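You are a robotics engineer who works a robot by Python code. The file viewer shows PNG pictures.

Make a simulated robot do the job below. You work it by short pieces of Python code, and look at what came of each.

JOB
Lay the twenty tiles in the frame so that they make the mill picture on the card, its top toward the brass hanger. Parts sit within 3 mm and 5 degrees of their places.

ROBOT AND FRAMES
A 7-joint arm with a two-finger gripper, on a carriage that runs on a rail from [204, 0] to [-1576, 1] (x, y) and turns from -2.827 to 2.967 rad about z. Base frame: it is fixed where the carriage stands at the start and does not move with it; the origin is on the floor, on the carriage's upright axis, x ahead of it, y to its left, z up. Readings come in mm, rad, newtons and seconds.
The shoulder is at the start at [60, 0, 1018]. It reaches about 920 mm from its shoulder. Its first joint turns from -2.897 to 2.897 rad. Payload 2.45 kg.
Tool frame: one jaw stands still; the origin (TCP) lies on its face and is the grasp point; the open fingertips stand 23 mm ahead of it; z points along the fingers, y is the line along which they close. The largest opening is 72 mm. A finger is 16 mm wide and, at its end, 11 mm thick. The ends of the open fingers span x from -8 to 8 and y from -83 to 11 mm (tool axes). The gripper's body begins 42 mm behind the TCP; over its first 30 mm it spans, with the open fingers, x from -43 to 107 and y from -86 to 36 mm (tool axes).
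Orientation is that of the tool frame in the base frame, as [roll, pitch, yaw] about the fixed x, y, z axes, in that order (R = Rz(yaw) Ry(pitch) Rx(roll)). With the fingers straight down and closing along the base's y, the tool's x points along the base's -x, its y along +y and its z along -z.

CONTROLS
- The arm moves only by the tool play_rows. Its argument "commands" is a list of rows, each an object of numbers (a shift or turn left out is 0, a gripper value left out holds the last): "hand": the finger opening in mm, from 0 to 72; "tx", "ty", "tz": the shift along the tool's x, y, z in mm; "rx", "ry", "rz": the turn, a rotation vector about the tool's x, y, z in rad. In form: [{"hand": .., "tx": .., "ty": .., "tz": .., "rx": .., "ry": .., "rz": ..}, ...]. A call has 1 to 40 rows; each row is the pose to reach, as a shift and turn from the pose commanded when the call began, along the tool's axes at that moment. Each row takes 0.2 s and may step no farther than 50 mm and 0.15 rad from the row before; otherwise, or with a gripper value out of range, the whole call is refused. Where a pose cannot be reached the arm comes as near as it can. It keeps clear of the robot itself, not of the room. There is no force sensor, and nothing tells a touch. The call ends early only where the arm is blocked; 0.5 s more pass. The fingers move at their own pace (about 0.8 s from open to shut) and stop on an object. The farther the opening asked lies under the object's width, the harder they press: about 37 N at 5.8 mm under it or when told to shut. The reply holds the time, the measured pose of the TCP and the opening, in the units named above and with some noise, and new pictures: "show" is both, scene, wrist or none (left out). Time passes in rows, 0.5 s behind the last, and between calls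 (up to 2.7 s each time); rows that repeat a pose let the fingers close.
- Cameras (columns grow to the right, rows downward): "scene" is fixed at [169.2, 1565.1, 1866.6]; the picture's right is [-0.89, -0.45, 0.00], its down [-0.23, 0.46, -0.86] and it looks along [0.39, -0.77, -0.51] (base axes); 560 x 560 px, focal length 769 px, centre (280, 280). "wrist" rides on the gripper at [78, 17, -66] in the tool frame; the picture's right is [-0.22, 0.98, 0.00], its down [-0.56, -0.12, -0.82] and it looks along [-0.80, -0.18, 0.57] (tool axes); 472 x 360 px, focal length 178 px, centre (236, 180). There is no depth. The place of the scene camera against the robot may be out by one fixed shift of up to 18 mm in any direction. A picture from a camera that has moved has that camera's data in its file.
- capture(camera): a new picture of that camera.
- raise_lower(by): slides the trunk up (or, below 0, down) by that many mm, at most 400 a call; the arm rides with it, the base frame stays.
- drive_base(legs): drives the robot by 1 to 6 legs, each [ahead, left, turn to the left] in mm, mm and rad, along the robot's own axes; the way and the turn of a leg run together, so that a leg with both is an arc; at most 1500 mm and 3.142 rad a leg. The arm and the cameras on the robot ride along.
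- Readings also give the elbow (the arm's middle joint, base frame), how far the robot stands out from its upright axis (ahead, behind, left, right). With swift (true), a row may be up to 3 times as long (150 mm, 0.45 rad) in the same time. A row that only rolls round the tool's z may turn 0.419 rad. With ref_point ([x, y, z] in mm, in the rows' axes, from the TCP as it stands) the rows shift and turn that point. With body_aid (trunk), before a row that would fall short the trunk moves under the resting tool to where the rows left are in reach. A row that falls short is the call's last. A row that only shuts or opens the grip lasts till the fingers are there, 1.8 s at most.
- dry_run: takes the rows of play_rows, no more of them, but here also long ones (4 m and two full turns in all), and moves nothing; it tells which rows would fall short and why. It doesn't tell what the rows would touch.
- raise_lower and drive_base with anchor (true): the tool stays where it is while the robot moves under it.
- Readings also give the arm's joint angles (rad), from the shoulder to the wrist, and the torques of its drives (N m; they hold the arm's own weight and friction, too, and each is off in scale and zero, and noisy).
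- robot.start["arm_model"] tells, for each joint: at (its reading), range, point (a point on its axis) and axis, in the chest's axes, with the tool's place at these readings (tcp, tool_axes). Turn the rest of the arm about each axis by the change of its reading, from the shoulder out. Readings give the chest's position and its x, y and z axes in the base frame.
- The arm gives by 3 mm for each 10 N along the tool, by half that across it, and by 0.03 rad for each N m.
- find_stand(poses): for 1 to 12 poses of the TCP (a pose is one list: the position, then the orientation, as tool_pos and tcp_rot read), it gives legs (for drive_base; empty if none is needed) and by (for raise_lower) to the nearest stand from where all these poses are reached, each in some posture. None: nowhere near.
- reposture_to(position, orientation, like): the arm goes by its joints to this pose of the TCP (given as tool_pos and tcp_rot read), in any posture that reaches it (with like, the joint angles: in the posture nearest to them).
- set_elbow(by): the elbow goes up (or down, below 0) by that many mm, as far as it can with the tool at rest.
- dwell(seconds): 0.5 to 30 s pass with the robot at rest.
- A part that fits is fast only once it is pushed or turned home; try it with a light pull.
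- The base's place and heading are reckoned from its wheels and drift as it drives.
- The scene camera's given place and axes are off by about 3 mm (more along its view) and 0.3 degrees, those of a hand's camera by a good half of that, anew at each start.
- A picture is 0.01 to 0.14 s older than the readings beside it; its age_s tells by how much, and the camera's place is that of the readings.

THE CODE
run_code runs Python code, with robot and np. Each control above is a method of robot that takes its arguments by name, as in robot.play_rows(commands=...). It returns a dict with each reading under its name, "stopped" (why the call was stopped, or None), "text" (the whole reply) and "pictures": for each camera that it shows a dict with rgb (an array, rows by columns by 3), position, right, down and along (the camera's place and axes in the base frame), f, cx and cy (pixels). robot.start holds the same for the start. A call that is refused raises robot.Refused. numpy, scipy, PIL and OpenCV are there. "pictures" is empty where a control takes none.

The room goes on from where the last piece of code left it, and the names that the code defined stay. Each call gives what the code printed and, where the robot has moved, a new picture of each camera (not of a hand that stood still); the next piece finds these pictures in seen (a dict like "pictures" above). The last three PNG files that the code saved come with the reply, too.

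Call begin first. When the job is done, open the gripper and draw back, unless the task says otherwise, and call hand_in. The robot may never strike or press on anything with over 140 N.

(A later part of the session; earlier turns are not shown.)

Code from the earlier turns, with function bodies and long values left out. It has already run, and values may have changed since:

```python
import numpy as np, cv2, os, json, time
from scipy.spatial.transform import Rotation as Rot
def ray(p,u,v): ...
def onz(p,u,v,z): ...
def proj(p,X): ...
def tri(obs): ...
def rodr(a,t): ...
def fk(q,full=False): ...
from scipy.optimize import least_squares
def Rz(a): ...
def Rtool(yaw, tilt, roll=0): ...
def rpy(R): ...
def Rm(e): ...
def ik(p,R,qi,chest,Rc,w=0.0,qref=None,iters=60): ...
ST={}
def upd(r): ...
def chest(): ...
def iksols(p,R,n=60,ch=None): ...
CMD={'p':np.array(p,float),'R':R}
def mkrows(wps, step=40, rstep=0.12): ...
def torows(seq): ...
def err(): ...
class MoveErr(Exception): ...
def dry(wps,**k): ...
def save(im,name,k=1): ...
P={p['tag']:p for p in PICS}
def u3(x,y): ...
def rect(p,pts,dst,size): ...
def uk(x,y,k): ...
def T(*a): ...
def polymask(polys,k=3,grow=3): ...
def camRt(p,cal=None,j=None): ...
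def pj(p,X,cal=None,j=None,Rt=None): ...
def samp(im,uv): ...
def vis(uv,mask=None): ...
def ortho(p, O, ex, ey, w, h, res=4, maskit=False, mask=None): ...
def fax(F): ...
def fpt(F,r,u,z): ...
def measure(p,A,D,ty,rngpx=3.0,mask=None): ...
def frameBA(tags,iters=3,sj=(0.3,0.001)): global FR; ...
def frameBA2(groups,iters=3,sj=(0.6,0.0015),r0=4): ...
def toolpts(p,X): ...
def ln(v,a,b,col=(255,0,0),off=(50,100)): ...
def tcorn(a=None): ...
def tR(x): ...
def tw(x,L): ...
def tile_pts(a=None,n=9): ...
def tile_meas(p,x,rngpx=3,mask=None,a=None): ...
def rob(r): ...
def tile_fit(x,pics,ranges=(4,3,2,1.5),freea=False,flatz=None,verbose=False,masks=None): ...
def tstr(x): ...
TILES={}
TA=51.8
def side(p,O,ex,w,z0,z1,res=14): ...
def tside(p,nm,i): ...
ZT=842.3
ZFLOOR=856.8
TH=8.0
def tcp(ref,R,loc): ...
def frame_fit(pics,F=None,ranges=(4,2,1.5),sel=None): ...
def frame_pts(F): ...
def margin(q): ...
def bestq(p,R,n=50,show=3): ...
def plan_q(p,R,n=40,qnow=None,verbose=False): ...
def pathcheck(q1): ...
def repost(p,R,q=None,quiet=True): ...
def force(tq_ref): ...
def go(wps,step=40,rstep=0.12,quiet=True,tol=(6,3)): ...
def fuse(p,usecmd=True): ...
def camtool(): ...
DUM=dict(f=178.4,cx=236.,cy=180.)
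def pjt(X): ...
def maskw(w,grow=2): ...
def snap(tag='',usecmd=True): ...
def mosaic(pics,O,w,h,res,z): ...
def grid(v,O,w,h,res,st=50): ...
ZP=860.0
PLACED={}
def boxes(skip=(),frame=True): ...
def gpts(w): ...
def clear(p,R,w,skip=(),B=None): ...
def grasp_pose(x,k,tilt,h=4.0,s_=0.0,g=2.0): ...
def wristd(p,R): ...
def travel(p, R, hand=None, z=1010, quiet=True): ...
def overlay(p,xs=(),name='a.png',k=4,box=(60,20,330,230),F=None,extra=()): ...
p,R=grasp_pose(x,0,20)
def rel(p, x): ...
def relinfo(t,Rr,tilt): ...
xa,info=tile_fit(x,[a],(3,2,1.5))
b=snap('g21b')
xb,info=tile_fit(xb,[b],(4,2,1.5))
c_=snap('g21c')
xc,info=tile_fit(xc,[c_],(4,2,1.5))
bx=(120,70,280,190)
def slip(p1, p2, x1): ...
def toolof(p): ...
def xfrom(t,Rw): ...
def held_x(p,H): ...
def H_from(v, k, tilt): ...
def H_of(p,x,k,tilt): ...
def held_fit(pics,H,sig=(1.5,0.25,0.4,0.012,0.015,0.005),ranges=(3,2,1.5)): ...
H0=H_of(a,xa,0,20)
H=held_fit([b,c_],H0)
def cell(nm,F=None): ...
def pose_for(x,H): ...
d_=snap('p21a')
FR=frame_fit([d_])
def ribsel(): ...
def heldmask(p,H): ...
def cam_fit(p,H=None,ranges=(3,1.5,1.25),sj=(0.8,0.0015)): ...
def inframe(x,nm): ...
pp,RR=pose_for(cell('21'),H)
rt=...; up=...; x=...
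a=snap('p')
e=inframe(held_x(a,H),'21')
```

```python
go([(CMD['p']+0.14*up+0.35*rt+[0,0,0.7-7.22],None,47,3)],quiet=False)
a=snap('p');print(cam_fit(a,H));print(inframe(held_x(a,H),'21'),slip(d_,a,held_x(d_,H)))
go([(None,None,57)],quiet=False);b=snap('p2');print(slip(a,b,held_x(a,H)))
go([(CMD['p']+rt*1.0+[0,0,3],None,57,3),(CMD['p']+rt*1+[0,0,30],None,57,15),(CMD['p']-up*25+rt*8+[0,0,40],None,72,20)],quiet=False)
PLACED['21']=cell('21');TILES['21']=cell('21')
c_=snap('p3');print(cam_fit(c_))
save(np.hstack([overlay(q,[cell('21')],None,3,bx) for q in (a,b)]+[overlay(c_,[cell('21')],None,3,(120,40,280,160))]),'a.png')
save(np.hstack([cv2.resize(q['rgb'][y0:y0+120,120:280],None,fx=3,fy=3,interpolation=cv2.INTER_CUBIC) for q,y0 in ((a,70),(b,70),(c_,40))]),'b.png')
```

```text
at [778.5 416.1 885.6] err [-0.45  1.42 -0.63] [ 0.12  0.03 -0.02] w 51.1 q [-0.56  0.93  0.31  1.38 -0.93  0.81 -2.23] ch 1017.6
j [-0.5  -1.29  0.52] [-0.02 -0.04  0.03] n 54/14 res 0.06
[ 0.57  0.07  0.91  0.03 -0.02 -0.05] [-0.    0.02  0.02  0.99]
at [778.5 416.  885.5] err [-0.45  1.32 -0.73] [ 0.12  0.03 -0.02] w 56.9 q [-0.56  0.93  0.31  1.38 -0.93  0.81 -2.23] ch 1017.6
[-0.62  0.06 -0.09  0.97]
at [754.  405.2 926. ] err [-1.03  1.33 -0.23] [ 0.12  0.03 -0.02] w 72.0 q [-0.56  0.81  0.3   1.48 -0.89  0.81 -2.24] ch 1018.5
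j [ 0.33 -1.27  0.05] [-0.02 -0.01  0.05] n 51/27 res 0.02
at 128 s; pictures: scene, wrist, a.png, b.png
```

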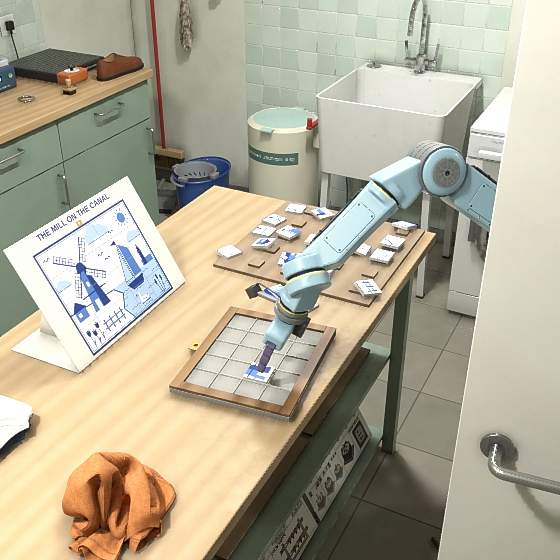

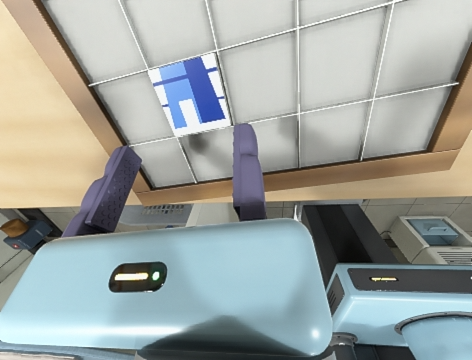

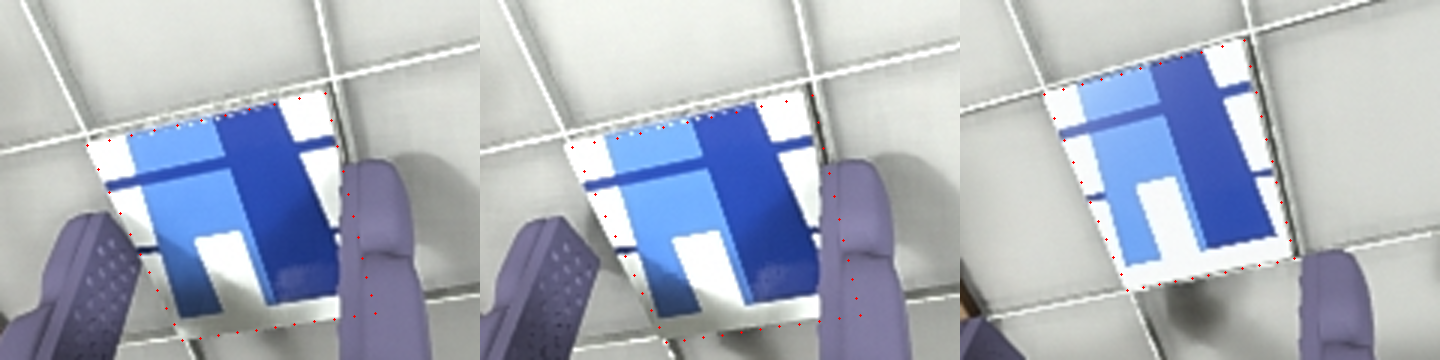

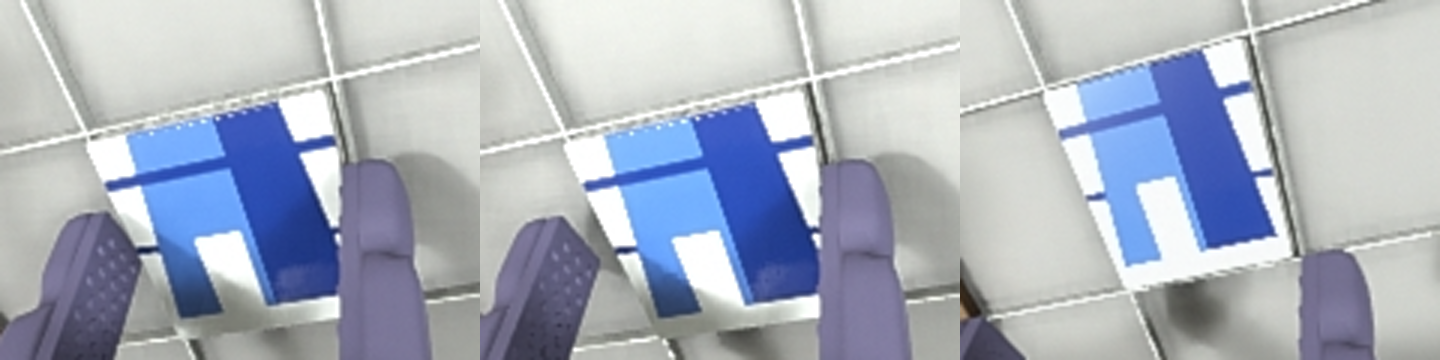

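```python
OBS={nm:[] for nm in TILES};HELD={}
OBS['21']=[(P['h21'],tile_fit(x0:=np.r_[703.1,119.7,850.3,0,0,np.radians(130.1)],[P['h21']],(2,1.5))[0]),(P['g21a'],xa)]
def tile_fit1(x0,p,sig=(3,3,1.0,0.02,0.02,0.05),ranges=(4,2.5,1.5)):
    x=np.array(x0,float);Rt=camRt(p);L=tile_pts()[0]
    for rg in ranges:
        i,m,n=tile_meas(p,x,rg,p['mask'])
        if len(i)<10: return x,dict(n=len(i),res=9)
        def f(y,det=False):
            rr=((pj(p,tw(y,L)[i],Rt=Rt)-m)*n).sum(1)
            return rr if det else np.r_[rob(rr/(0.35*rg)),(y-x0)/sig]
        x=least_squares(f,x,x_scale=sig,max_nfev=20).x
    return x,dict(n=len(i),res=round(float(np.median(abs(f(x,True)))),2))
def pick(nm,k=0,tilt=20,h=3.8,s_=0,g=2.0,w0=62,flat=True,wg=47,minclear=1.5,hover=90,lift=70):
    x=TILES[nm].copy();p,R=grasp_pose(x,k,tilt,h,s_,g);cl=clear(p,R,w0,[nm])
    print('pick',nm,'clear',cl,'wrist %.0f'%wristd(p,R))
    if min(cl[0][0],cl[1][0]-2)<minclear: raise MoveErr('clearance')
    sg=(3,3,0.7,0.003,0.003,0.05) if flat else (3,3,1.2,0.025,0.025,0.05)
    back=-np.array([R[0,2],R[1,2],0])*0.4 if wristd(p+[0,0,hover],R)>715 else np.zeros(3)
    travel(p+[0,0,hover]+back*hover,R,w0)
    a0=snap('k0');x0,i0=tile_fit1(x,a0,sg)
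    go([(p+[0,0,24],R,w0)]);a=snap('k1');x1,i1=tile_fit1(x,a,sg)
    print(' hover d',x0[:3]-x[:3],i0,x1[:3]-x[:3],np.degrees(x1[3:]-x[3:]),i1)
    if i1['res']>0.5 or np.linalg.norm(x1[:3]-x[:3])>4.5:
        overlay(a,[x1]);raise MoveErr('tile not where expected')
    OBS[nm]+=[(a0,x0),(a,x1)]
    x=x+(x1-x)*[.7,.7,.5,.5,.5,.7];p,R=grasp_pose(x,k,tilt,h,s_,g)
    go([(p+[0,0,7],R,w0,10)]);a=snap('k2');x2,i2=tile_fit1(x,a,(3,3,1.5,*sg[3:]),(3,2,1.5));v=H_of(a,x2,k,tilt)['v']
    Rh=tR(x)@Rz(k*np.pi/2);pn,_=grasp_pose(x2,k,tilt,h,s_,g);dp=pn-toolof(a)[0]
    exp=p-CMD['p'];cor=np.clip(dp-exp,-1.5,1.5)*[1,1,.8] if i2['res']<0.4 else np.zeros(3)
    go([(p+cor,R,w0,4)]);a=snap('k3');x3,i3=tile_fit1(x2,a,(3,3,1.5,*sg[3:]),(3,2,1.5));H0=H_of(a,x3,k,tilt)
    print(' at grasp cor',cor,'s,gap,depth',H0['v'][:3],np.degrees(H0['v'][3:]),i3);OBS[nm].append((a,x3))
    if H0['v'][2]<h-0.7 and i3['res']<0.4:
        dz=min(h-H0['v'][2],1.5);go([(CMD['p']-[0,0,dz],R,w0,4)]);v=H0['v'].copy();v[2]+=dz;H0=H_from(v,k,tilt);print(' lower',dz)
    go([(None,None,wg)]);b=snap('k4');w1=float(ST['width']);p=CMD['p'].copy()
    if not 49.5<w1<53.5:
        overlay(b,[x3]);raise MoveErr('width %.1f'%w1)
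    go([(p+[0,0,12],R,wg,6),(p+[0,0,45]+back*30,R,wg,20)]);c=snap('k5')
    if not 49.5<ST['width']<53.5: raise MoveErr('lost')
    H=held_fit([c],H0,sig=(1.5,0.25,0.4,0.012,0.015,0.005) if flat else (2,0.25,1,0.03,0.04,0.005),ranges=(4,2,1.5));sl=slip(b,c,held_x(b,H))
    print(' held w %.1f'%ST['width'],H['info'],'slip',sl)
    HELD.update(nm=nm,H=H,pic=c,wg=wg);OBS[nm].append((c,held_x(c,H)));del TILES[nm]
    HELD['ims']=[overlay(a,[x3],None,3,bx),overlay(c,[held_x(c,H)],None,3,bx)]
    go([(CMD['p']+[0,0,lift]+back*lift,None,wg)])
    return H
def under(nm,k):
    r_,c=int(nm[0]),int(nm[1]);z=FR[4]
    for dr,dc in (((0,-1),(0,1)) if k%2==0 else ((-1,0),(1,0))):
        if not(0<=r_+dr<4 and 0<=c+dc<5): z=max(z,FR[3])
        elif '%d%d'%(r_+dr,c+dc) in PLACED: z=max(z,ZFLOOR+TH)
    return z
def lay():
    nm,H,wg=HELD['nm'],HELD['H'],HELD['wg'];up,rt=fax(FR)
    dz=max(0.6,under(nm,H['k'])+0.5+H['v'][2]-(ZFLOOR+TH))
    pp,RR=pose_for(cell(nm),H);fx=RR[:,1];tgt=np.array([0.3*fx@up,0.3*fx@rt])
    print('lay',nm,'drop %.1f'%dz,'wrist %.0f'%wristd(pp,RR))
    travel(pp+[0,0,95],RR,wg);go([(pp+[0,0,30],RR,wg)]);a=snap('l0');info=cam_fit(a,H,(5,2.5,1.5));sl=slip(HELD['pic'],a,held_x(HELD['pic'],H));print(' ',info,'slip',sl)
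    if np.linalg.norm(a['j'][:3])>2.8 or float(info.split()[-1])>0.35 or not 49.5<ST['width']<53.5 or (sl is not None and sl[3]>0.6 and np.hypot(*sl[:2])>1.0):
        overlay(a,[held_x(a,H)],F=FR,k=3,box=(0,0,472,250));raise MoveErr('check frame / slip')
    hh=max(dz+2.5,7.5);go([(pp+[0,0,hh],RR,wg,10)])
    for stage,(zt,tol) in enumerate([(hh,0.3),(hh,0.35),(dz,0.4),(dz,0.5),(dz,0.6)]):
        a=snap('l1');info=cam_fit(a,H);x=held_x(a,H);e=inframe(x,nm);ex=e[:2]-tgt;print('  off',e,info[-16:])
        if stage>=2 and abs(ex).max()<tol and abs(e[2]-dz)<0.45: break
        if stage==4: raise MoveErr('servo')
        znext=hh if stage==0 else dz
        corr=-(ex[0]*up+ex[1]*rt)*(1 if stage!=1 else 0.8)+[0,0,znext-e[2]];dR=Rz(-np.radians(e[5])*0.7) if abs(e[5])>0.35 else np.eye(3)
        go([(x[:3]+corr+dR@(CMD['p']-x[:3]),dR@CMD['R'],wg,3)])
    go([(None,None,57)]);b=snap('l2');print('  release moved px',slip(a,b,x))
    p=CMD['p'].copy();hd=np.array([RR[0,0],RR[1,0],0]);hd/=np.linalg.norm(hd)
    go([(p+fx*1.0+[0,0,3],None,57,3),(p+fx+[0,0,30],None,57,15),(p-hd*25+fx*8+[0,0,40],None,72,20)])
    PLACED[nm]=cell(nm);TILES[nm]=cell(nm);c=snap('l3');cam_fit(c);CHK[nm]=c;b['j']=a['j']
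    ims=HELD['ims']+[overlay(b,[cell(nm)],None,3,bx)]
    save(np.vstack([np.hstack(ims),overlay(c,[],None,3.05,(0,0,472,230))[:,:1440]]),'t%s.png'%nm);HELD.clear()
    go([(CMD['p']+[0,0,55],None,72)])
CHK={'21':c_}
pick('30');lay()
```

```text
pick 30 clear [(4.2, 'table'), (44.1, 'board')] wrist 643
 hover d [ 0.76 -1.01 -0.79] {'n': 30, 'res': 0.17} [ 1.05 -0.92 -0.56] [0.04 0.01 0.27] {'n': 25, 'res': 0.17}
 at grasp cor [ 0.44 -1.5  -0.57] s,gap,depth [-3.59  2.45  4.24] [-0.2  -0.04 -0.45] {'n': 27, 'res': 0.08}
 held w 50.7 s -3.83 y -0.25 depth 4.14 rpy [-0.28 -0.19  0.  ] n 20 res 0.13 slip [ 0.03  0.04 -0.03  0.98]
lay 30 drop 3.1 wrist 603
  j [-1.05 -0.63  0.39] [-0.06  0.05  0.03] n 21/14 res 0.08 slip [0.07 0.03 0.06 0.89]
  off [-0.96  1.12  6.85 -0.16 -0.12  0.15] n 15/17 res 0.04
  off [-0.24 -0.28  7.98 -0.08 -0.11  0.1 ] n 13/17 res 0.03
  off [ 0.27  0.53  3.01 -0.14 -0.14  0.09] n 13/17 res 0.09
  release moved px [ 0.32 -1.75  0.09  0.91]
at 150 s; pictures: scene, wrist, t30.png
```

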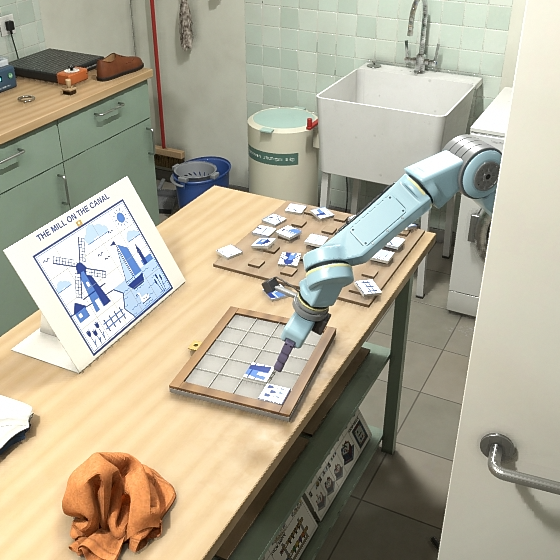

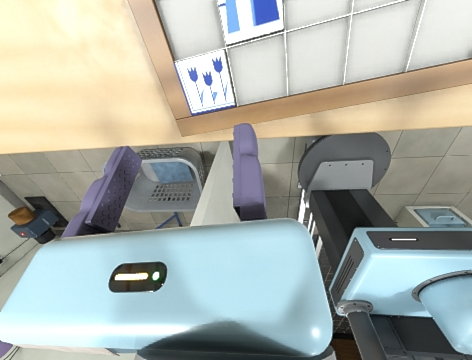

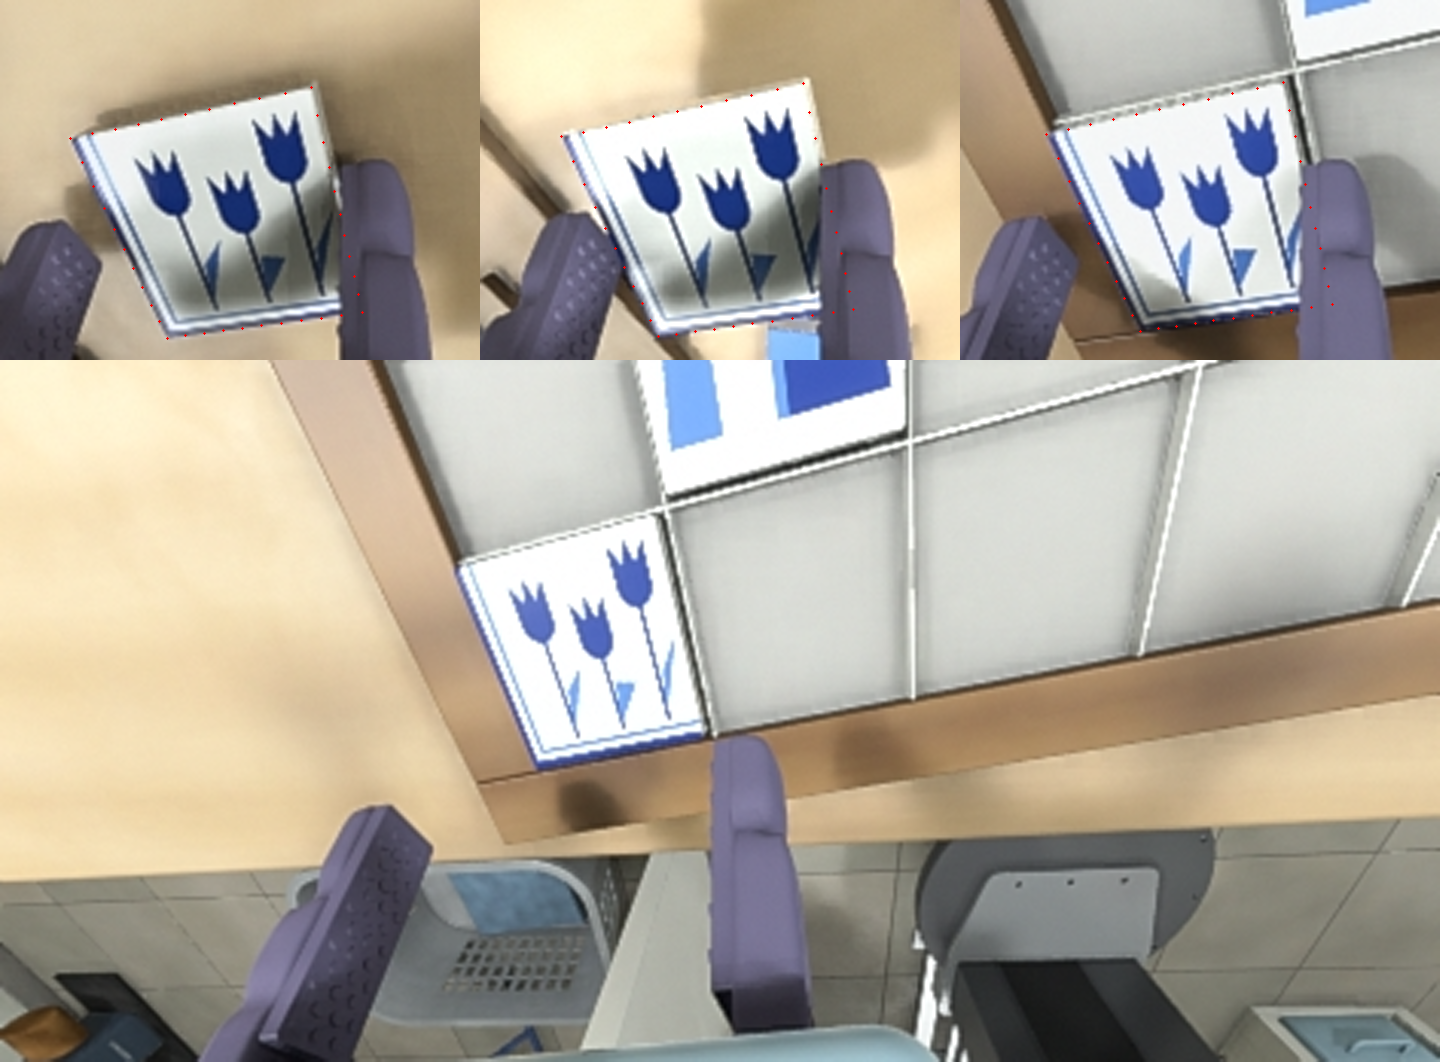

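```python
EDG={}
SS=np.arange(-2.4,2.41,0.3);TT=np.arange(-1.5,1.51,0.75)
def chan(p):
    if 'ch' not in p: p['ch']=p['rgb'][...,:2].astype(np.float32).mean(-1)
    return p['ch']
def profs(p,x,L,N,ss,Rt=None):
    Tn=np.stack([-N[:,1],N[:,0],0*N[:,0]],1)
    G=L[:,None,None]+ss[None,:,None,None]*N[:,None,None]+TT[None,None,:,None]*Tn[:,None,None]
    uv=pj(p,tw(x,G.reshape(-1,3)),Rt=Rt);return samp(chan(p),uv).reshape(G.shape[:3]).mean(2),uv.reshape(len(L),-1,2)
def make_edg(nm,obs,nmax=36):
    Ls=[];Ns=[];Ps=[]
    for p,x in obs:
        Rr=tR(x);im,m=ortho(p,x[:3],-Rr[:,1],-Rr[:,0],48,48,3,True,p['mask']);g=cv2.GaussianBlur(im[...,:2].astype(np.float32).mean(-1),(0,0),1.5)
        gx=cv2.Sobel(g,cv2.CV_32F,1,0);gy=cv2.Sobel(g,cv2.CV_32F,0,1);B=lambda a:cv2.GaussianBlur(a,(0,0),3)
        a,b,c=B(gx*gx),B(gx*gy),B(gy*gy);co=np.sqrt((a-c)**2+4*b*b);sc=np.sqrt(co)*(co/(a+c+1e-6))**2;ang=0.5*np.arctan2(2*b,a-c)
        sc[cv2.erode(m.astype(np.uint8),np.ones((15,15),np.uint8))==0]=0;sc[:3]=0;sc[-3:]=0;sc[:,:3]=0;sc[:,-3:]=0
        L=[];N=[]
        for _ in range(nmax):
            i,j=np.unravel_index(sc.argmax(),sc.shape)
            if sc[i,j]<25:break
            L.append([24-(i+.5)/3,24-(j+.5)/3,0]);N.append([-np.sin(ang[i,j]),-np.cos(ang[i,j]),0]);cv2.circle(sc,(int(j),int(i)),15,0,-1)
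        if L:
            L=np.array(L);N=np.array(N);pr,_=profs(p,x,L,N,SS);pr=pr-pr.mean(1,keepdims=True);pr/=np.linalg.norm(pr,axis=1,keepdims=True)
            Ls.append(L);Ns.append(N);Ps.append(pr)
    EDG[nm]=(np.vstack(Ls),np.vstack(Ns),np.vstack(Ps))
def edg_meas(p,nm,x,rg,mask):
    L,N,Pr=EDG[nm];Rt=camRt(p);E=(np.zeros((0,3)),np.zeros((0,2)),np.zeros((0,2)))
    if (x[:3]-Rt[1])@Rt[0][:,2]<40: return E
    ok=vis(pj(p,tw(x,L+N*3),Rt=Rt),mask)&vis(pj(p,tw(x,L-N*3),Rt=Rt),mask)
    if not ok.any(): return E
    L,N,Pr=L[ok],N[ok],Pr[ok];K_=int(round(rg/0.3));ss=np.arange(-8-K_,8+K_+1)*0.3
    pr,uv=profs(p,x,L,N,ss,Rt);W=np.lib.stride_tricks.sliding_window_view(pr,17,axis=1);W=W-W.mean(2,keepdims=True);nr=np.linalg.norm(W,axis=2)
    cc=(W*Pr[:,None]).sum(2)/(nr+8);i=cc.argmax(1);r_=np.arange(len(i));ok=(i>0)&(i<2*K_)&(cc.max(1)>0.75);i=np.clip(i,1,2*K_-1)
    a,b,c=cc[r_,i-1],cc[r_,i],cc[r_,i+1];d=(i-K_+np.clip(0.5*(a-c)/(a-2*b+c-1e-9),-.5,.5))*0.3
    Tn=np.stack([-N[:,1],N[:,0],0*N[:,0]],1);m=pj(p,tw(x,L+N*d[:,None]),Rt=Rt);t=pj(p,tw(x,L+N*d[:,None]+Tn*.5),Rt=Rt)-m;t/=np.linalg.norm(t,axis=1)[:,None]
    return L[ok],m[ok],np.stack([t[:,1],-t[:,0]],1)[ok]
def edg_fit(nm,x0,pics,flat=False,ranges=(3,1.8,1.2),H=None):
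    x=np.array(x0,float);sig=np.array([3,3,.02 if flat else 3,1e-4 if flat else .08,1e-4 if flat else .08,.06]);Rts=[camRt(p) for p in pics]
    for rg in ranges:
        M=[edg_meas(p,nm,x,rg,p['mask']) for p in pics]
        def f(y,det=False):
            rr=np.concatenate([((pj(p,tw(y,L),Rt=Rt)-m)*n).sum(1) for p,Rt,(L,m,n) in zip(pics,Rts,M) if len(L)]+[np.zeros(0)])
            return rr if det else np.r_[rob(rr/(0.3*rg)),(y-x0)/sig]
        x=least_squares(f,x,x_scale=sig,max_nfev=20).x
    rr=f(x,True);return x,'n %d res %.2f'%(len(rr),np.median(abs(rr)) if len(rr) else 9)
def cam_fit(p,H=None,ranges=(3,1.5,1.25),sj=(0.8,0.0015),skip=()):
    mask=p['mask'] if H is None else heldmask(p,H);A,D,ty=frame_pts(FR);sel=ribsel();j=np.zeros(6);sg=np.r_[[sj[0]]*3,[sj[1]]*3]
    for rg in ranges:
        p['j']=j;i,m,n=measure(p,A,D,ty,rg,mask);k_=sel[i];i,m,n=i[k_],m[k_],n[k_];X=A[i];wt=np.where(ty[i]==0,1.3,1);ne=0
        for nm,x in PLACED.items():
            if nm in EDG and nm not in skip:
                L,m2,n2=edg_meas(p,nm,x,max(rg*0.8,1.2),mask)
                if len(L): X=np.vstack([X,tw(x,L)]);m=np.vstack([m,m2]);n=np.vstack([n,n2]);wt=np.r_[wt,np.full(len(L),0.45)];ne+=len(L)
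        def f(j,det=False):
            rr=((pj(p,X,j=j)-m)*n).sum(1)
            return rr if det else np.r_[rob(rr/(0.3*rg))*wt,j/sg]
        j=least_squares(f,j,x_scale=sg,max_nfev=15).x
    p['j']=j;rr=f(j,True);return 'j %s %s n %d/%d/%d res %.2f'%(j[:3],np.degrees(j[3:]),(ty[i]==0).sum(),(ty[i]==1).sum(),ne,np.median(abs(rr)))
def seat(nm,pics):
    x,info=edg_fit(nm,cell(nm),pics);xf,i2=edg_fit(nm,cell(nm),pics,True);e=inframe(x,nm)
    print(' seat',nm,'free',e,info,'| flat',inframe(xf,nm)[[0,1,5]],i2);PLACED[nm]=xf;TILES[nm]=xf
    return abs(e[2])<1.1 and np.hypot(e[3],e[4])<2.2
make_edg('21',OBS['21']);make_edg('30',OBS['30'][1:3])
print(len(EDG['21'][0]),len(EDG['30'][0]))
a=snap('x');print(cam_fit(a,skip=('21','30')))
for nm in ['21','30']: print(seat(nm,[CHK[nm]]),seat(nm,[CHK[nm],a]))
print(cam_fit(a))
```

```text
68 72
j [-0.98 -1.81 -0.12] [-0.04  0.04  0.03] n 18/26/0 res 0.10
 seat 21 free [ 0.39 -0.64 -0.58  0.35  0.47  0.08] n 63 res 0.07 | flat [ 0.42 -0.44  0.01] n 63 res 0.09
 seat 21 free [ 0.59  0.07  1.61 -1.8  -0.12 -0.07] n 86 res 0.22 | flat [ 0.47 -0.38  0.11] n 87 res 0.12
True False
 seat 30 free [ 0.6  -0.65 -0.19  0.45  1.12  0.64] n 61 res 0.14 | flat [ 0.66 -0.6   0.31] n 61 res 0.15
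 seat 30 free [ 0.95  0.07  2.   -1.83  0.9   0.57] n 117 res 0.15 | flat [ 0.72 -0.49  0.35] n 117 res 0.19
True False
j [-1.03 -1.69 -0.05] [-0.05  0.03  0.06] n 18/26/80 res 0.14
at 150 s; pictures: none, as the robot has not moved
```

```python
for nm in ['21','30']: seat(nm,[CHK[nm]])
def shiftframe(d):
    FR[:2]+=d
    for nm in PLACED: PLACED[nm][:2]+=d;TILES[nm]=PLACED[nm]
    for q in CHK.values(): q['j'][:2]+=d
shiftframe(np.array([0.7,0.9]))
_lay=lay
def lay():
    nm=HELD['nm'];o=OBS[nm];make_edg(nm,o[-3:-1]);_lay()
    c=CHK[nm];print('  ',cam_fit(c,skip=(nm,)));ok=seat(nm,[c]);b=P['l2'];x,info=edg_fit(nm,cell(nm),[b]);print('  at release',inframe(x,nm),info)
    if not ok: raise MoveErr('seating doubtful')
pick('23');lay()
```

```text
seat 21 free [ 0.39 -0.64 -0.58  0.35  0.47  0.08] n 63 res 0.07 | flat [ 0.42 -0.44  0.01] n 63 res 0.09
 seat 30 free [ 0.6  -0.65 -0.19  0.45  1.12  0.64] n 61 res 0.14 | flat [ 0.66 -0.6   0.31] n 61 res 0.15
pick 23 clear [(4.2, 'table'), (45.9, 'frame')] wrist 682
 hover d [ 0.58 -1.28 -0.08] {'n': 29, 'res': 0.24} [ 1.47 -0.55 -0.09] [-0.04  0.01 -0.73] {'n': 26, 'res': 0.2}
 at grasp cor [ 0.63  0.08 -0.44] s,gap,depth [-2.7   2.7   3.05] [-0.09 -0.02 -0.33] {'n': 26, 'res': 0.13}
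 lower 0.7548327960215055
 held w 51.1 s -3.31 y 0.03 depth 4.13 rpy [ 0.36  0.18 -0.05] n 22 res 0.24 slip [ 0.04 -0.07 -0.01  0.99]
lay 23 drop 0.7 wrist 557
  j [-0.01  1.06 -0.6 ] [-0.08 -0.09  0.02] n 46/24/98 res 0.25 slip [-0.02 -0.11 -0.03  0.96]
  off [ 0.51 -0.82  7.54 -0.03 -0.05  0.19] 0/17/94 res 0.29
  off [-0.02  0.09  8.13 -0.03 -0.14  0.22] /17/100 res 0.29
  off [-0.92  0.59  0.62  0.01 -0.04  0.23] 6/16/74 res 0.28
  off [ 0.2   0.45  0.44 -0.   -0.06  0.19] 8/16/78 res 0.29
  release moved px [-0.49 -0.42  0.08  0.96]
   j [-0.19  0.62  0.08] [ 0.03 -0.06  0.13] n 31/27/99 res 0.25
 seat 23 free [ 0.53 -0.67 -0.84  0.17 -0.33 -0.25] n 71 res 0.07 | flat [ 0.71 -0.36 -0.16] n 71 res 0.08
  at release [-0.23 -0.72 -0.56  0.43 -0.71 -0.49] n 67 res 0.08
at 172 s; pictures: scene, wrist, t23.png
```

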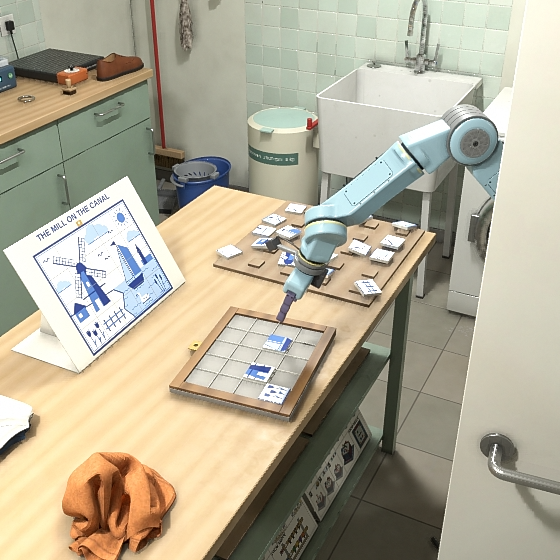

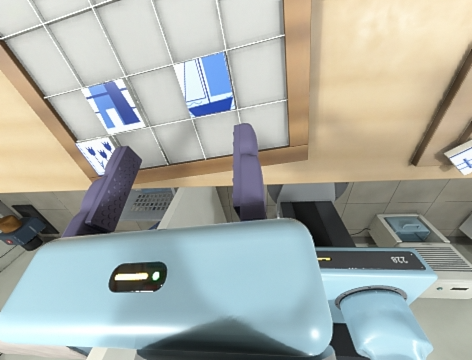

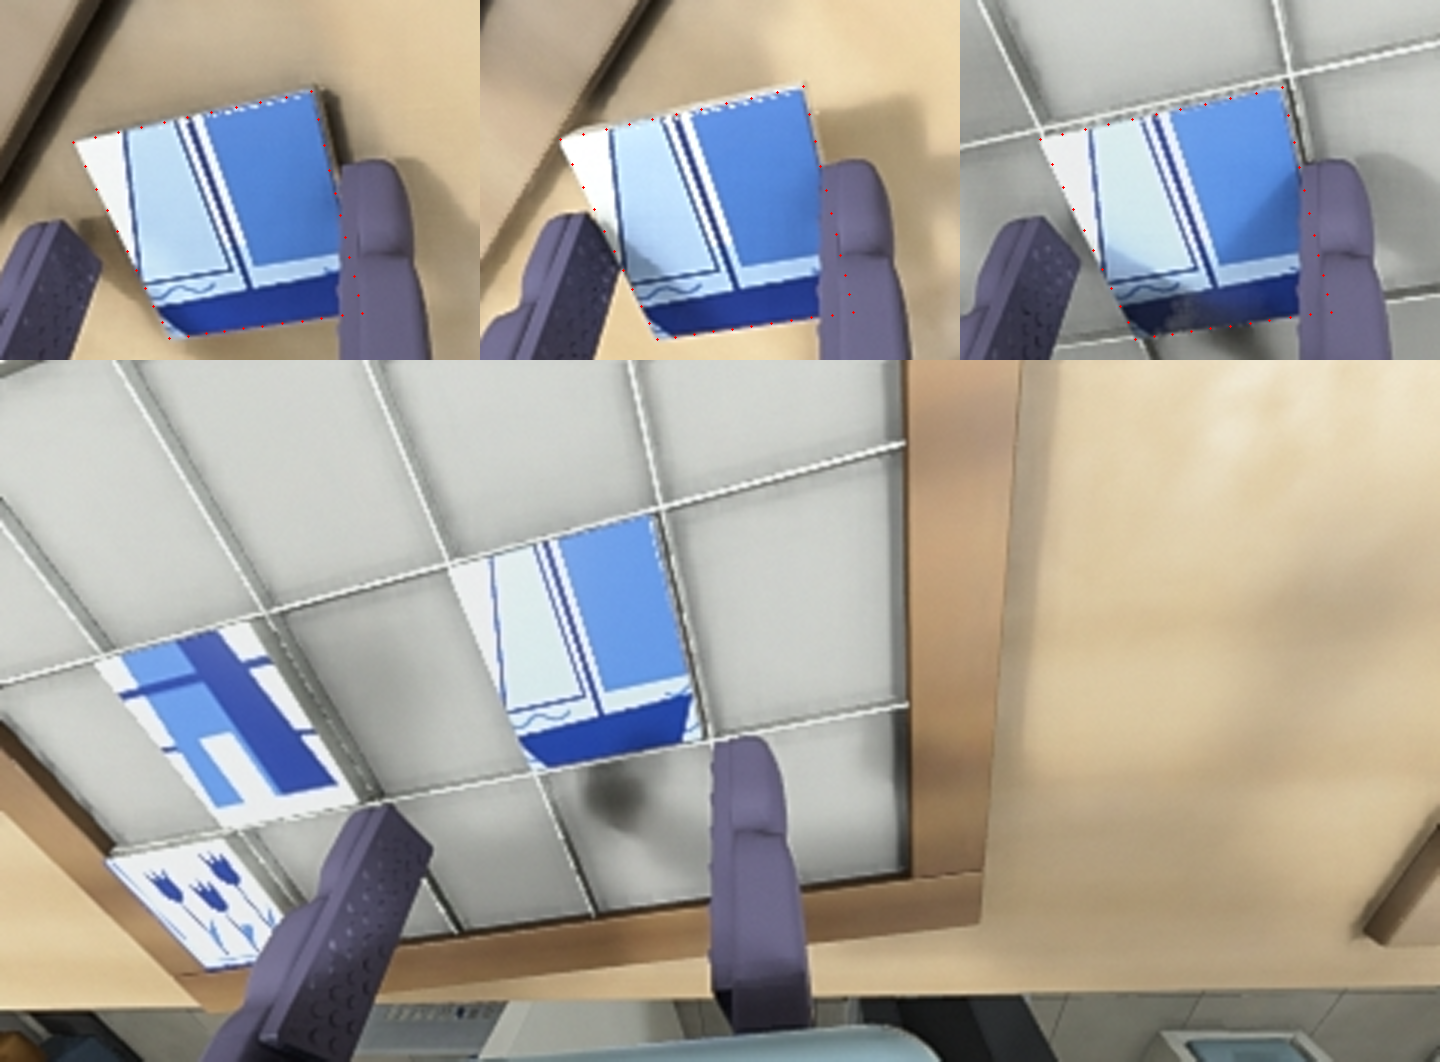

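```python
ZTOP=864.3
def cell(nm,F=None):
    F=FR if F is None else F
    return np.r_[fpt(F,(int(nm[1])-2)*F[5],(1.5-int(nm[0]))*F[5],ZTOP),0,0,F[2]]
ZFLOOR=ZTOP-TH
for nm in PLACED: seat(nm,[CHK[nm]])
def options(nm,h=5,w0=60):
    B=boxes([nm]);x=TILES[nm]
    for k in range(4):
        o=[]
        for tilt in (10,20,30,40,46):
            p,R=grasp_pose(x,k,tilt,h);cl=clear(p,R,w0,B=B);wd=wristd(p,R)
            o.append('%2d:%5.1f%-5s/%4.0f %3.0f%s'%(tilt,cl[0][0],cl[0][1],cl[1][0],wd,'*' if wd<722 and cl[0][0]>2 and cl[1][0]>5 else ' '))
        print('  k%d hd %4.0f '%(k,(np.degrees(x[5])+90*k+180)%360-180),' | '.join(o))
for nm in TILES:
    if nm not in PLACED: print(nm,tstr(TILES[nm]));options(nm)
for nm in ['00','01','02','10','20']:
    print(nm,[round(wristd(*grasp_pose(cell(nm),0,t))) for t in (20,25,30,35)])
```

```text
* | 20:  8.9board/  57 653* | 30:  8.7board/  48 620* | 40:  8.5board/  37 589* | 46:  8.4board/  30 572*
  k3 hd   68  10:  3.4board/  61 747  | 20:  1.7pad  /  62 751  | 30:  3.4board/  55 755  | 40:  3.4board/  45 760  | 46:  3.4board/  39 762 
10 xyz   913.3  -143.9  868.5  up  -177.9  tilt   1.1 toward    123
  k0 hd -178  10: 11.4board/  55 696* | 20: 11.4board/  46 726  | 30: 11.4board/  36 755  | 40: 11.4board/  24 783  | 46: 11.3board/  17 799 
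  k1 hd  -88  10: 11.5board/  54 632* | 20: 11.5board/  45 626* | 30: 11.5pad  /  35 621* | 40: 11.5pad  /  23 619* | 46: 11.5pad  /  16 618*
  k2 hd    2  10: 10.9pad  /  56 641* | 20: 10.8pad  /  46 611* | 30: 10.7pad  /  35 581* | 40: 10.7pad  /  23 554* | 46: 10.7pad  /  15 540*
  k3 hd   92  10: 11.7pad  /  59 704* | 20: 11.5pad  /  54 713* | 30: 11.5pad  /  44 723  | 40: 11.4pad  /  32 734  | 46: 11.4pad  /  24 740 
11 xyz   934.4   -18.9  864.5  up   103.0  tilt   8.5 toward     91
  k0 hd  103  10:  5.9pad  /  52 710* | 20:  7.4board/  44 718* | 30:  7.1board/  35 727  | 40:  6.9board/  24 737  | 46:  6.8board/  17 743 
  k1 hd -167  10: -4.7pad  /  51 704  | 20: -4.6pad  /  41 734  | 30: -4.1pad  /  30 764  | 40: -3.9pad  /  18 792  | 46: -3.9pad  /  10 807 
  k2 hd  -77  10:  5.5board/  39 640* | 20:  6.1board/  30 635* | 30:  6.4board/  20 631* | 40:  6.6board/  12 629* | 46:  6.7board/  10 629*
  k3 hd   13  10: -4.9pad  /  41 647  | 20: -4.6pad  /  31 617  | 30: -4.2pad  /  20 587  | 40: -4.5pad  /   9 559  | 46: -4.7pad  /   2 544 
12 xyz   856.7   -70.3  864.1  up   -13.8  tilt  10.5 toward    -15
  k0 hd  -14  10:  2.634   /  54 600* | 20:  3.934   /  50 568* | 30:  5.534   /  43 535* | 40:  5.934   /  32 503* | 46:  6.134   /  26 485*
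  k1 hd   76  10:  0.3pad  /  36 661  | 20: -0.1pad  /  27 658  | 30: -0.0pad  /  17 656  | 40:  0.1pad  /   6 654  | 46:  0.6board/  -2 653 
  k2 hd  166  10:  6.1board/  38 675* | 20:  6.8board/  28 703* | 30:  7.2board/  17 730  | 40:  7.4board/   5 755  | 46:  7.5board/  -3 768 
  k3 hd -104  10: -3.5pad  /  39 615  | 20: -1.4pad  /  31 620  | 30: -0.5pad  /  22 624  | 40: -0.2pad  /  11 629  | 46: -0.2pad  /   4 632 
13 xyz  1002.8  -151.7  867.2  up   -15.3  tilt   0.7 toward     54
  k0 hd  -15  10:  6.9pad  /  52 723  | 20:  7.8pad  /  43 692* | 30:  7.8pad  /  33 660* | 40:  7.6pad  /  21 631* | 46:  7.4pad  /  14 615*
  k1 hd   75  10:  4.3pad  /  55 786  | 20:  3.9pad  /  49 786  | 30:  4.2pad  /  40 786  | 40:  4.5pad  /  29 788  | 46:  4.7pad  /  22 790 
  k2 hd  165  10:  2.1pad  /  59 798  | 20:  2.8pad  /  51 828  | 30:  3.2pad  /  40 858  | 40:  3.5pad  /  29 886  | 46:  3.7pad  /  21 901 
  k3 hd -105  10:  3.614   /  49 735  | 20:  4.214   /  40 739  | 30:  4.614   /  30 744  | 40:  4.914   /  19 750  | 46:  5.014   /  12 753 
14 xyz  1074.1  -138.8  858.9  up  -179.7  tilt   1.6 toward    137
  k0 hd -180  10:  1.8board/  58 852  | 20:  1.8board/  52 883  | 30:  1.7board/  46 913  | 40:  1.7board/  39 942  | 46:  1.7board/  32 958 
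  k1 hd  -90  10: -0.513   /  39 788  | 20: -0.313   /  30 785  | 30: -0.513   /  20 782  | 40: -0.213   /   9 781  | 46: -0.113   /   3 782 
  k2 hd    0  10:  0.520   /  39 792  | 20:  1.5board/  30 761  | 30:  1.6board/  20 731  | 40:  1.6board/  12 704  | 46:  1.6board/   5 689 
  k3 hd   90  10: -3.113   /  45 855  | 20: -3.513   /  38 862  | 30: -3.813   /  32 870  | 40: -3.413   /  21 879  | 46: -3.213   /  14 884 
20 xyz  1039.0   -70.1  864.9  up   180.0  tilt  12.5 toward      0
  k0 hd  180  10:  2.314   /  46 857  | 20:  5.914   /  36 885  | 30:  7.314   /  24 912  | 40:  7.414   /  12 936  | 46:  7.214   /   5 949 
  k1 hd  -90  10: -0.8board/  45 796  | 20: -0.8board/  36 793  | 30: -0.8board/  26 790  | 40: -0.8board/  15 787  | 46: -0.8board/   8 785 
  k2 hd   -0  10:  5.514   /  60 794  | 20:  6.414   /  54 762  | 30:  7.414   /  45 729  | 40:  8.014   /  35 697* | 46:  8.414   /  29 678*
  k3 hd   90  10:  0.1board/  46 855  | 20:  0.1board/  37 858  | 30:  0.1board/  26 860  | 40:  0.1board/  15 862  | 46:  0.1board/   8 863 
22 xyz   723.9  -230.8  868.8  up   -93.3  tilt   0.4 toward      9
  k0 hd  -93  10: 11.2pad  /  54 482* | 20: 11.5pad  /  44 471* | 30: 11.6pad  /  34 462* | 40: 11.6pad  /  23 456* | 46: 11.7pad  /  16 453*
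  k1 hd   -3  10: 10.9pad  /  58 501* | 20: 11.1pad  /  53 473* | 30: 11.2pad  /  48 446* | 40: 11.3pad  /  44 421* | 46: 11.3pad  /  38 408*
  k2 hd   87  10: 10.9pad  /  61 561* | 20: 11.1pad  /  51 574* | 30: 11.2pad  /  39 589* | 40: 11.3pad  /  28 603* | 46: 11.3pad  /  21 612*
  k3 hd  177  10: 11.2pad  /  57 544* | 20: 11.5pad  /  47 573* | 30: 11.6pad  /  36 601* | 40: 11.7pad  /  24 628* | 46: 11.7pad  /  16 643*
24 xyz   970.2  -309.2  866.8  up    62.4  tilt   8.7 toward    177
  k0 hd   62  10:  3.1pad  /  46 774  | 20:  4.2board/  37 775  | 30:  4.3board/  26 778  | 40:  4.4board/  15 783  | 46:  4.5board/   8 787 
  k1 hd  152  10:  8.8board/  60 785  | 20:  8.2board/  59 816  | 30:  7.9board/  49 848  | 40:  7.7board/  38 879  | 46:  7.6board/  30 896 
  k2 hd -118  10:  3.1pad  /  54 723  | 20:  1.3pad  /  46 727  | 30:  2.9pad  /  36 734  | 40:  4.0pad  /  27 742  | 46:  4.9pad  /  22 748 
  k3 hd  -28  10:  6.8board/  46 711* | 20:  7.4board/  36 681* | 30:  7.7board/  24 652* | 40:  7.8board/  12 626* | 46:  7.9board/   5 614 
31 xyz   697.4    20.4  864.6  up  -128.8  tilt  14.0 toward   -179
  k0 hd -129  10:  3.3board/  64 397* | 20:  2.7board/  60 421* | 30:  3.0board/  53 447* | 40:  3.2board/  43 474* | 46:  3.0board/  36 490*
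  k1 hd  -39  10:  2.6board/  61 346* | 20:  2.7board/  52 326* | 30:  2.8board/  44 309* | 40:  2.9board/  33 298* | 46:  2.7board/  26 295*
  k2 hd   51  10:  4.4board/  60 391* | 20:  4.4board/  51 376* | 30:  3.8board/  40 364* | 40:  3.3board/  29 357* | 46:  3.1board/  22 355*
  k3 hd  141  10:  3.1board/  60 436* | 20:  2.6board/  51 460* | 30:  2.9board/  41 487* | 40:  2.6board/  30 513* | 46:  2.6board/  24 528*
32 xyz  1081.0  -215.6  859.7  up   167.5  tilt   3.2 toward      1
  k0 hd  167  10:  2.3board/  58 895  | 20:  2.5board/  52 925  | 30:  2.6board/  44 954  | 40:  2.7board/  35 982  | 46:  2.7board/  28 997 
  k1 hd -103  10:  1.9board/  48 831  | 20:  1.5board/  40 831  | 30:  1.5board/  29 832  | 40:  1.5board/  18 834  | 46:  1.5board/  10 835 
  k2 hd  -13  10:  3.1board/  50 826  | 20:  2.9board/  40 794  | 30:  2.8board/  29 763  | 40:  2.7board/  18 733  | 46:  2.7board/  11 716*
  k3 hd   77  10:  1.5board/  53 889  | 20:  1.5board/  43 892  | 30:  1.5board/  33 894  | 40:  1.6board/  21 898  | 46:  1.6board/  14 900 
33 xyz   730.5  -348.6  864.2  up   -14.3  tilt  14.0 toward    -94
  k0 hd  -14  10:  5.9board/  60 595* | 20:  6.8board/  53 567* | 30:  7.1pad  /  44 538* | 40:  7.0pad  /  35 511* | 46:  7.0pad  /  28 496*
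  k1 hd   76  10:  4.3board/  64 653* | 20:  5.2board/  57 666* | 30:  5.7board/  48 679* | 40:  6.1board/  39 691* | 46:  6.2board/  33 698*
  k2 hd  166  10:  6.5pad  /  62 635* | 20:  5.8pad  /  54 662* | 30:  5.9pad  /  43 689* | 40:  5.9pad  /  31 713* | 46:  6.0pad  /  24 726 
  k3 hd -104  10:  2.9pad  /  65 575* | 20:  4.1pad  /  59 562* | 30:  5.7pad  /  50 550* | 40:  6.1board/  40 540* | 46:  6.0board/  33 534*
34 xyz   832.7    -0.2  865.0  up   -86.9  tilt  13.8 toward    -91
  k0 hd  -87  10:  2.8pad  /  51 544* | 20:  6.2pad  /  60 542* | 30:  7.9pad  /  54 542* | 40:  8.2board/  46 543* | 46:  8.0board/  42 545*
  k1 hd    3  10: -2.712   /  42 544  | 20: -1.212   /  40 513  | 30: -1.412   /  30 482  | 40: -1.912   /  19 453  | 46: -1.812   /  12 438 
  k2 hd   93  10:  5.6pad  /  35 607* | 20:  7.0pad  /  26 613* | 30:  7.5board/  15 620* | 40:  7.8board/   3 627  | 46:  8.0board/  -4 632 
  k3 hd -177  10: -2.712   /  44 607  | 20: -2.412   /  35 637  | 30: -2.212   /  24 667  | 40: -2.712   /  13 696  | 46: -3.412   /   7 711 
00 [732, 719, 706, 693]
01 [703, 689, 676, 663]
02 [677, 663, 649, 635]
10 [687, 674, 662, 650]
20 [644, 631, 619, 608]
at 172 s; pictures: none, as the robot has not moved
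```

```python
def cam_fit(p,H=None,ranges=(3,1.5,1.25),sj=(0.8,0.0015),skip=()):
    mask=p['mask'] if H is None else heldmask(p,H);A,D,ty=frame_pts(FR);sel=ribsel();j=np.zeros(6);sg=np.r_[[sj[0]]*3,[sj[1]]*3]
    for rg in ranges:
        p['j']=j;i,m,n=measure(p,A,D,ty,rg,mask);k_=sel[i];i,m,n=i[k_],m[k_],n[k_];X=A[i];wt=np.where(ty[i]==0,1.3,1);ne=0;o=camRt(p)[1]
        for nm,x in PLACED.items():
            if nm in EDG and nm not in skip and np.hypot(*(x[:2]-o[:2]))<1.1*(o[2]-x[2]):
                L,m2,n2=edg_meas(p,nm,x,max(rg*0.8,1.2),mask)
                if len(L): X=np.vstack([X,tw(x,L)]);m=np.vstack([m,m2]);n=np.vstack([n,n2]);wt=np.r_[wt,np.full(len(L),0.35)];ne+=len(L)
        def f(j,det=False):
            rr=((pj(p,X,j=j)-m)*n).sum(1)
            return rr if det else np.r_[rob(rr/(0.3*rg))*wt,j/sg]
        j=least_squares(f,j,x_scale=sg,max_nfev=15).x
    p['j']=j;rr=f(j,True);return 'j %s %s n %d/%d/%d res %.2f'%(j[:3],np.degrees(j[3:]),(ty[i]==0).sum(),(ty[i]==1).sum(),ne,np.median(abs(rr)))
def lay(lift=55,hov=95):
    nm,H,wg=HELD['nm'],HELD['H'],HELD['wg'];up,rt=fax(FR);make_edg(nm,OBS[nm][-3:-1])
    dz=max(0.7,under(nm,H['k'])+0.7+H['v'][2]-ZTOP)
    pp,RR=pose_for(cell(nm),H);fx=RR[:,1];tgt=np.array([0.35*fx@up,0.35*fx@rt])
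    hd=np.array([RR[0,0],RR[1,0],0]);hd/=np.linalg.norm(hd)
    print('lay',nm,'drop %.1f'%dz,'wrist %.0f'%wristd(pp,RR))
    rad=pp-[260,0,pp[2]];rad/=np.linalg.norm(rad);back=-rad*25 if wristd(pp+[0,0,hov],RR)>712 else np.zeros(3)
    travel(pp+[0,0,hov]+back,RR,wg);go([(pp+[0,0,30],RR,wg)]);a=snap('l0');info=cam_fit(a,H,(5,2.5,1.5));sl=slip(HELD['pic'],a,held_x(HELD['pic'],H));print(' ',info,'slip',sl)
    if np.linalg.norm(a['j'][:3])>2.8 or float(info.split()[-1])>0.4 or not 49.5<ST['width']<53.5 or (sl is not None and sl[3]>0.6 and np.hypot(*sl[:2])>1.0):
        overlay(a,[held_x(a,H)],F=FR,k=3,box=(0,0,472,250));raise MoveErr('check frame / slip')
    nb=any('%d%d'%(int(nm[0])+i,int(nm[1])+j) in PLACED for i in (-1,0,1) for j in (-1,0,1))
    hs=[10.0 if nb else 8.5,max(dz+1.0,5.6),dz];go([(pp+[0,0,hs[0]],RR,wg,10)]);lev=0
    for it in range(9):
        a=snap('l1');info=cam_fit(a,H);x=held_x(a,H);e=inframe(x,nm);ex=e[:2]-tgt;print('  off',e,info[-19:])
        good=abs(ex).max()<(0.4 if lev==2 else 0.7)+0.03*it and abs(e[5])<0.6
        if lev==2 and good and abs(e[2]-dz)<0.45: break
        if it==8: raise MoveErr('servo')
        if good and lev<2: lev+=1
        corr=-(ex[0]*up+ex[1]*rt)*0.85+[0,0,hs[lev]-e[2]];dR=Rz(-np.radians(e[5])*0.7) if abs(e[5])>0.35 else np.eye(3)
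        go([(x[:3]+corr+dR@(CMD['p']-x[:3]),dR@CMD['R'],wg,3)])
    go([(None,None,57)]);b=snap('l2');b['j']=a['j']
    p=CMD['p'].copy()
    go([(p+fx*1.0+[0,0,3],None,57,3),(p+fx+[0,0,30],None,57,15),(p-hd*25+fx*8+[0,0,40],None,72,20)])
    PLACED[nm]=cell(nm);TILES[nm]=cell(nm);c=snap('l3');CHK[nm]=c;print('  ',cam_fit(c,skip=(nm,)))
    ims=HELD['ims']+[overlay(b,[cell(nm)],None,3,bx)]
    save(np.vstack([np.hstack(ims),overlay(c,[],None,3.05,(0,0,472,150))[:,:1440]]),'t%s.png'%nm,0.7);HELD.clear()
    ok=seat(nm,[c]);x,info=edg_fit(nm,cell(nm),[b]);print('  at release',inframe(x,nm),info)
    go([(CMD['p']+[0,0,lift]+back,None,72)])
    if not ok: raise MoveErr('seating doubtful')
for nm in ['02','22','10','13']: TILES[nm][2]=ZP+TH;TILES[nm][3:5]=0
pick('02');lay()
pick('22',h=3.5);lay()
```

```text
pick 02 clear [(11.7, 'pad'), (54.4, '22')] wrist 436
 hover d [0.8  0.27 0.03] {'n': 31, 'res': 0.13} [0.79 0.45 0.02] [ 0.02 -0.03 -0.66] {'n': 28, 'res': 0.14}
 at grasp cor [-0.1  -0.31 -0.53] s,gap,depth [-3.17  1.97  3.71] [ 0.14 -0.23 -0.17] {'n': 27, 'res': 0.1}
 held w 50.6 s -3.28 y -0.00 depth 3.85 rpy [ 0.36 -0.52 -0.05] n 17 res 0.16 slip [0.   0.06 0.03 0.99]
lay 02 drop 1.1 wrist 680
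Traceback (most recent call last):
  File "code46", line 45, in <module>
    pick('02');lay()
               ~~~^^
  File "code46", line 22, in lay
    travel(pp+[0,0,hov]+back,RR,wg);go([(pp+[0,0,30],RR,wg)]);a=snap('l0');info=cam_fit(a,H,(5,2.5,1.5));sl=slip(HELD['pic'],a,held_x(HELD['pic'],H));print(' ',info,'slip',sl)
    ~~~~~~^^^^^^^^^^^^^^^^^^^^^^^^^
  File "code37", line 47, in travel
    repost(ph,R,qh,quiet=quiet);return go([(p,R,hand)],quiet=quiet)
    ~~~~~~^^^^^^^^^^^^^^^^^^^^^
  File "code29", line 24, in repost
    r=upd(robot.reposture_to(position=[float(a) for a in p],orientation=[float(a) for a in rpy(R)],like=[float(a) for a in q]))
          ~~~~~~~~~~~~~~~~~~^^^^^^^^^^^^^^^^^^^^^^^^^^^^^^^^^^^^^^^^^^^^^^^^^^^^^^^^^^^^^^^^^^^^^^^^^^^^^^^^^^^^^^^^^^^^^^^^^^
Refused: it found no way there; nothing moved
at 186 s; pictures: scene, wrist
```

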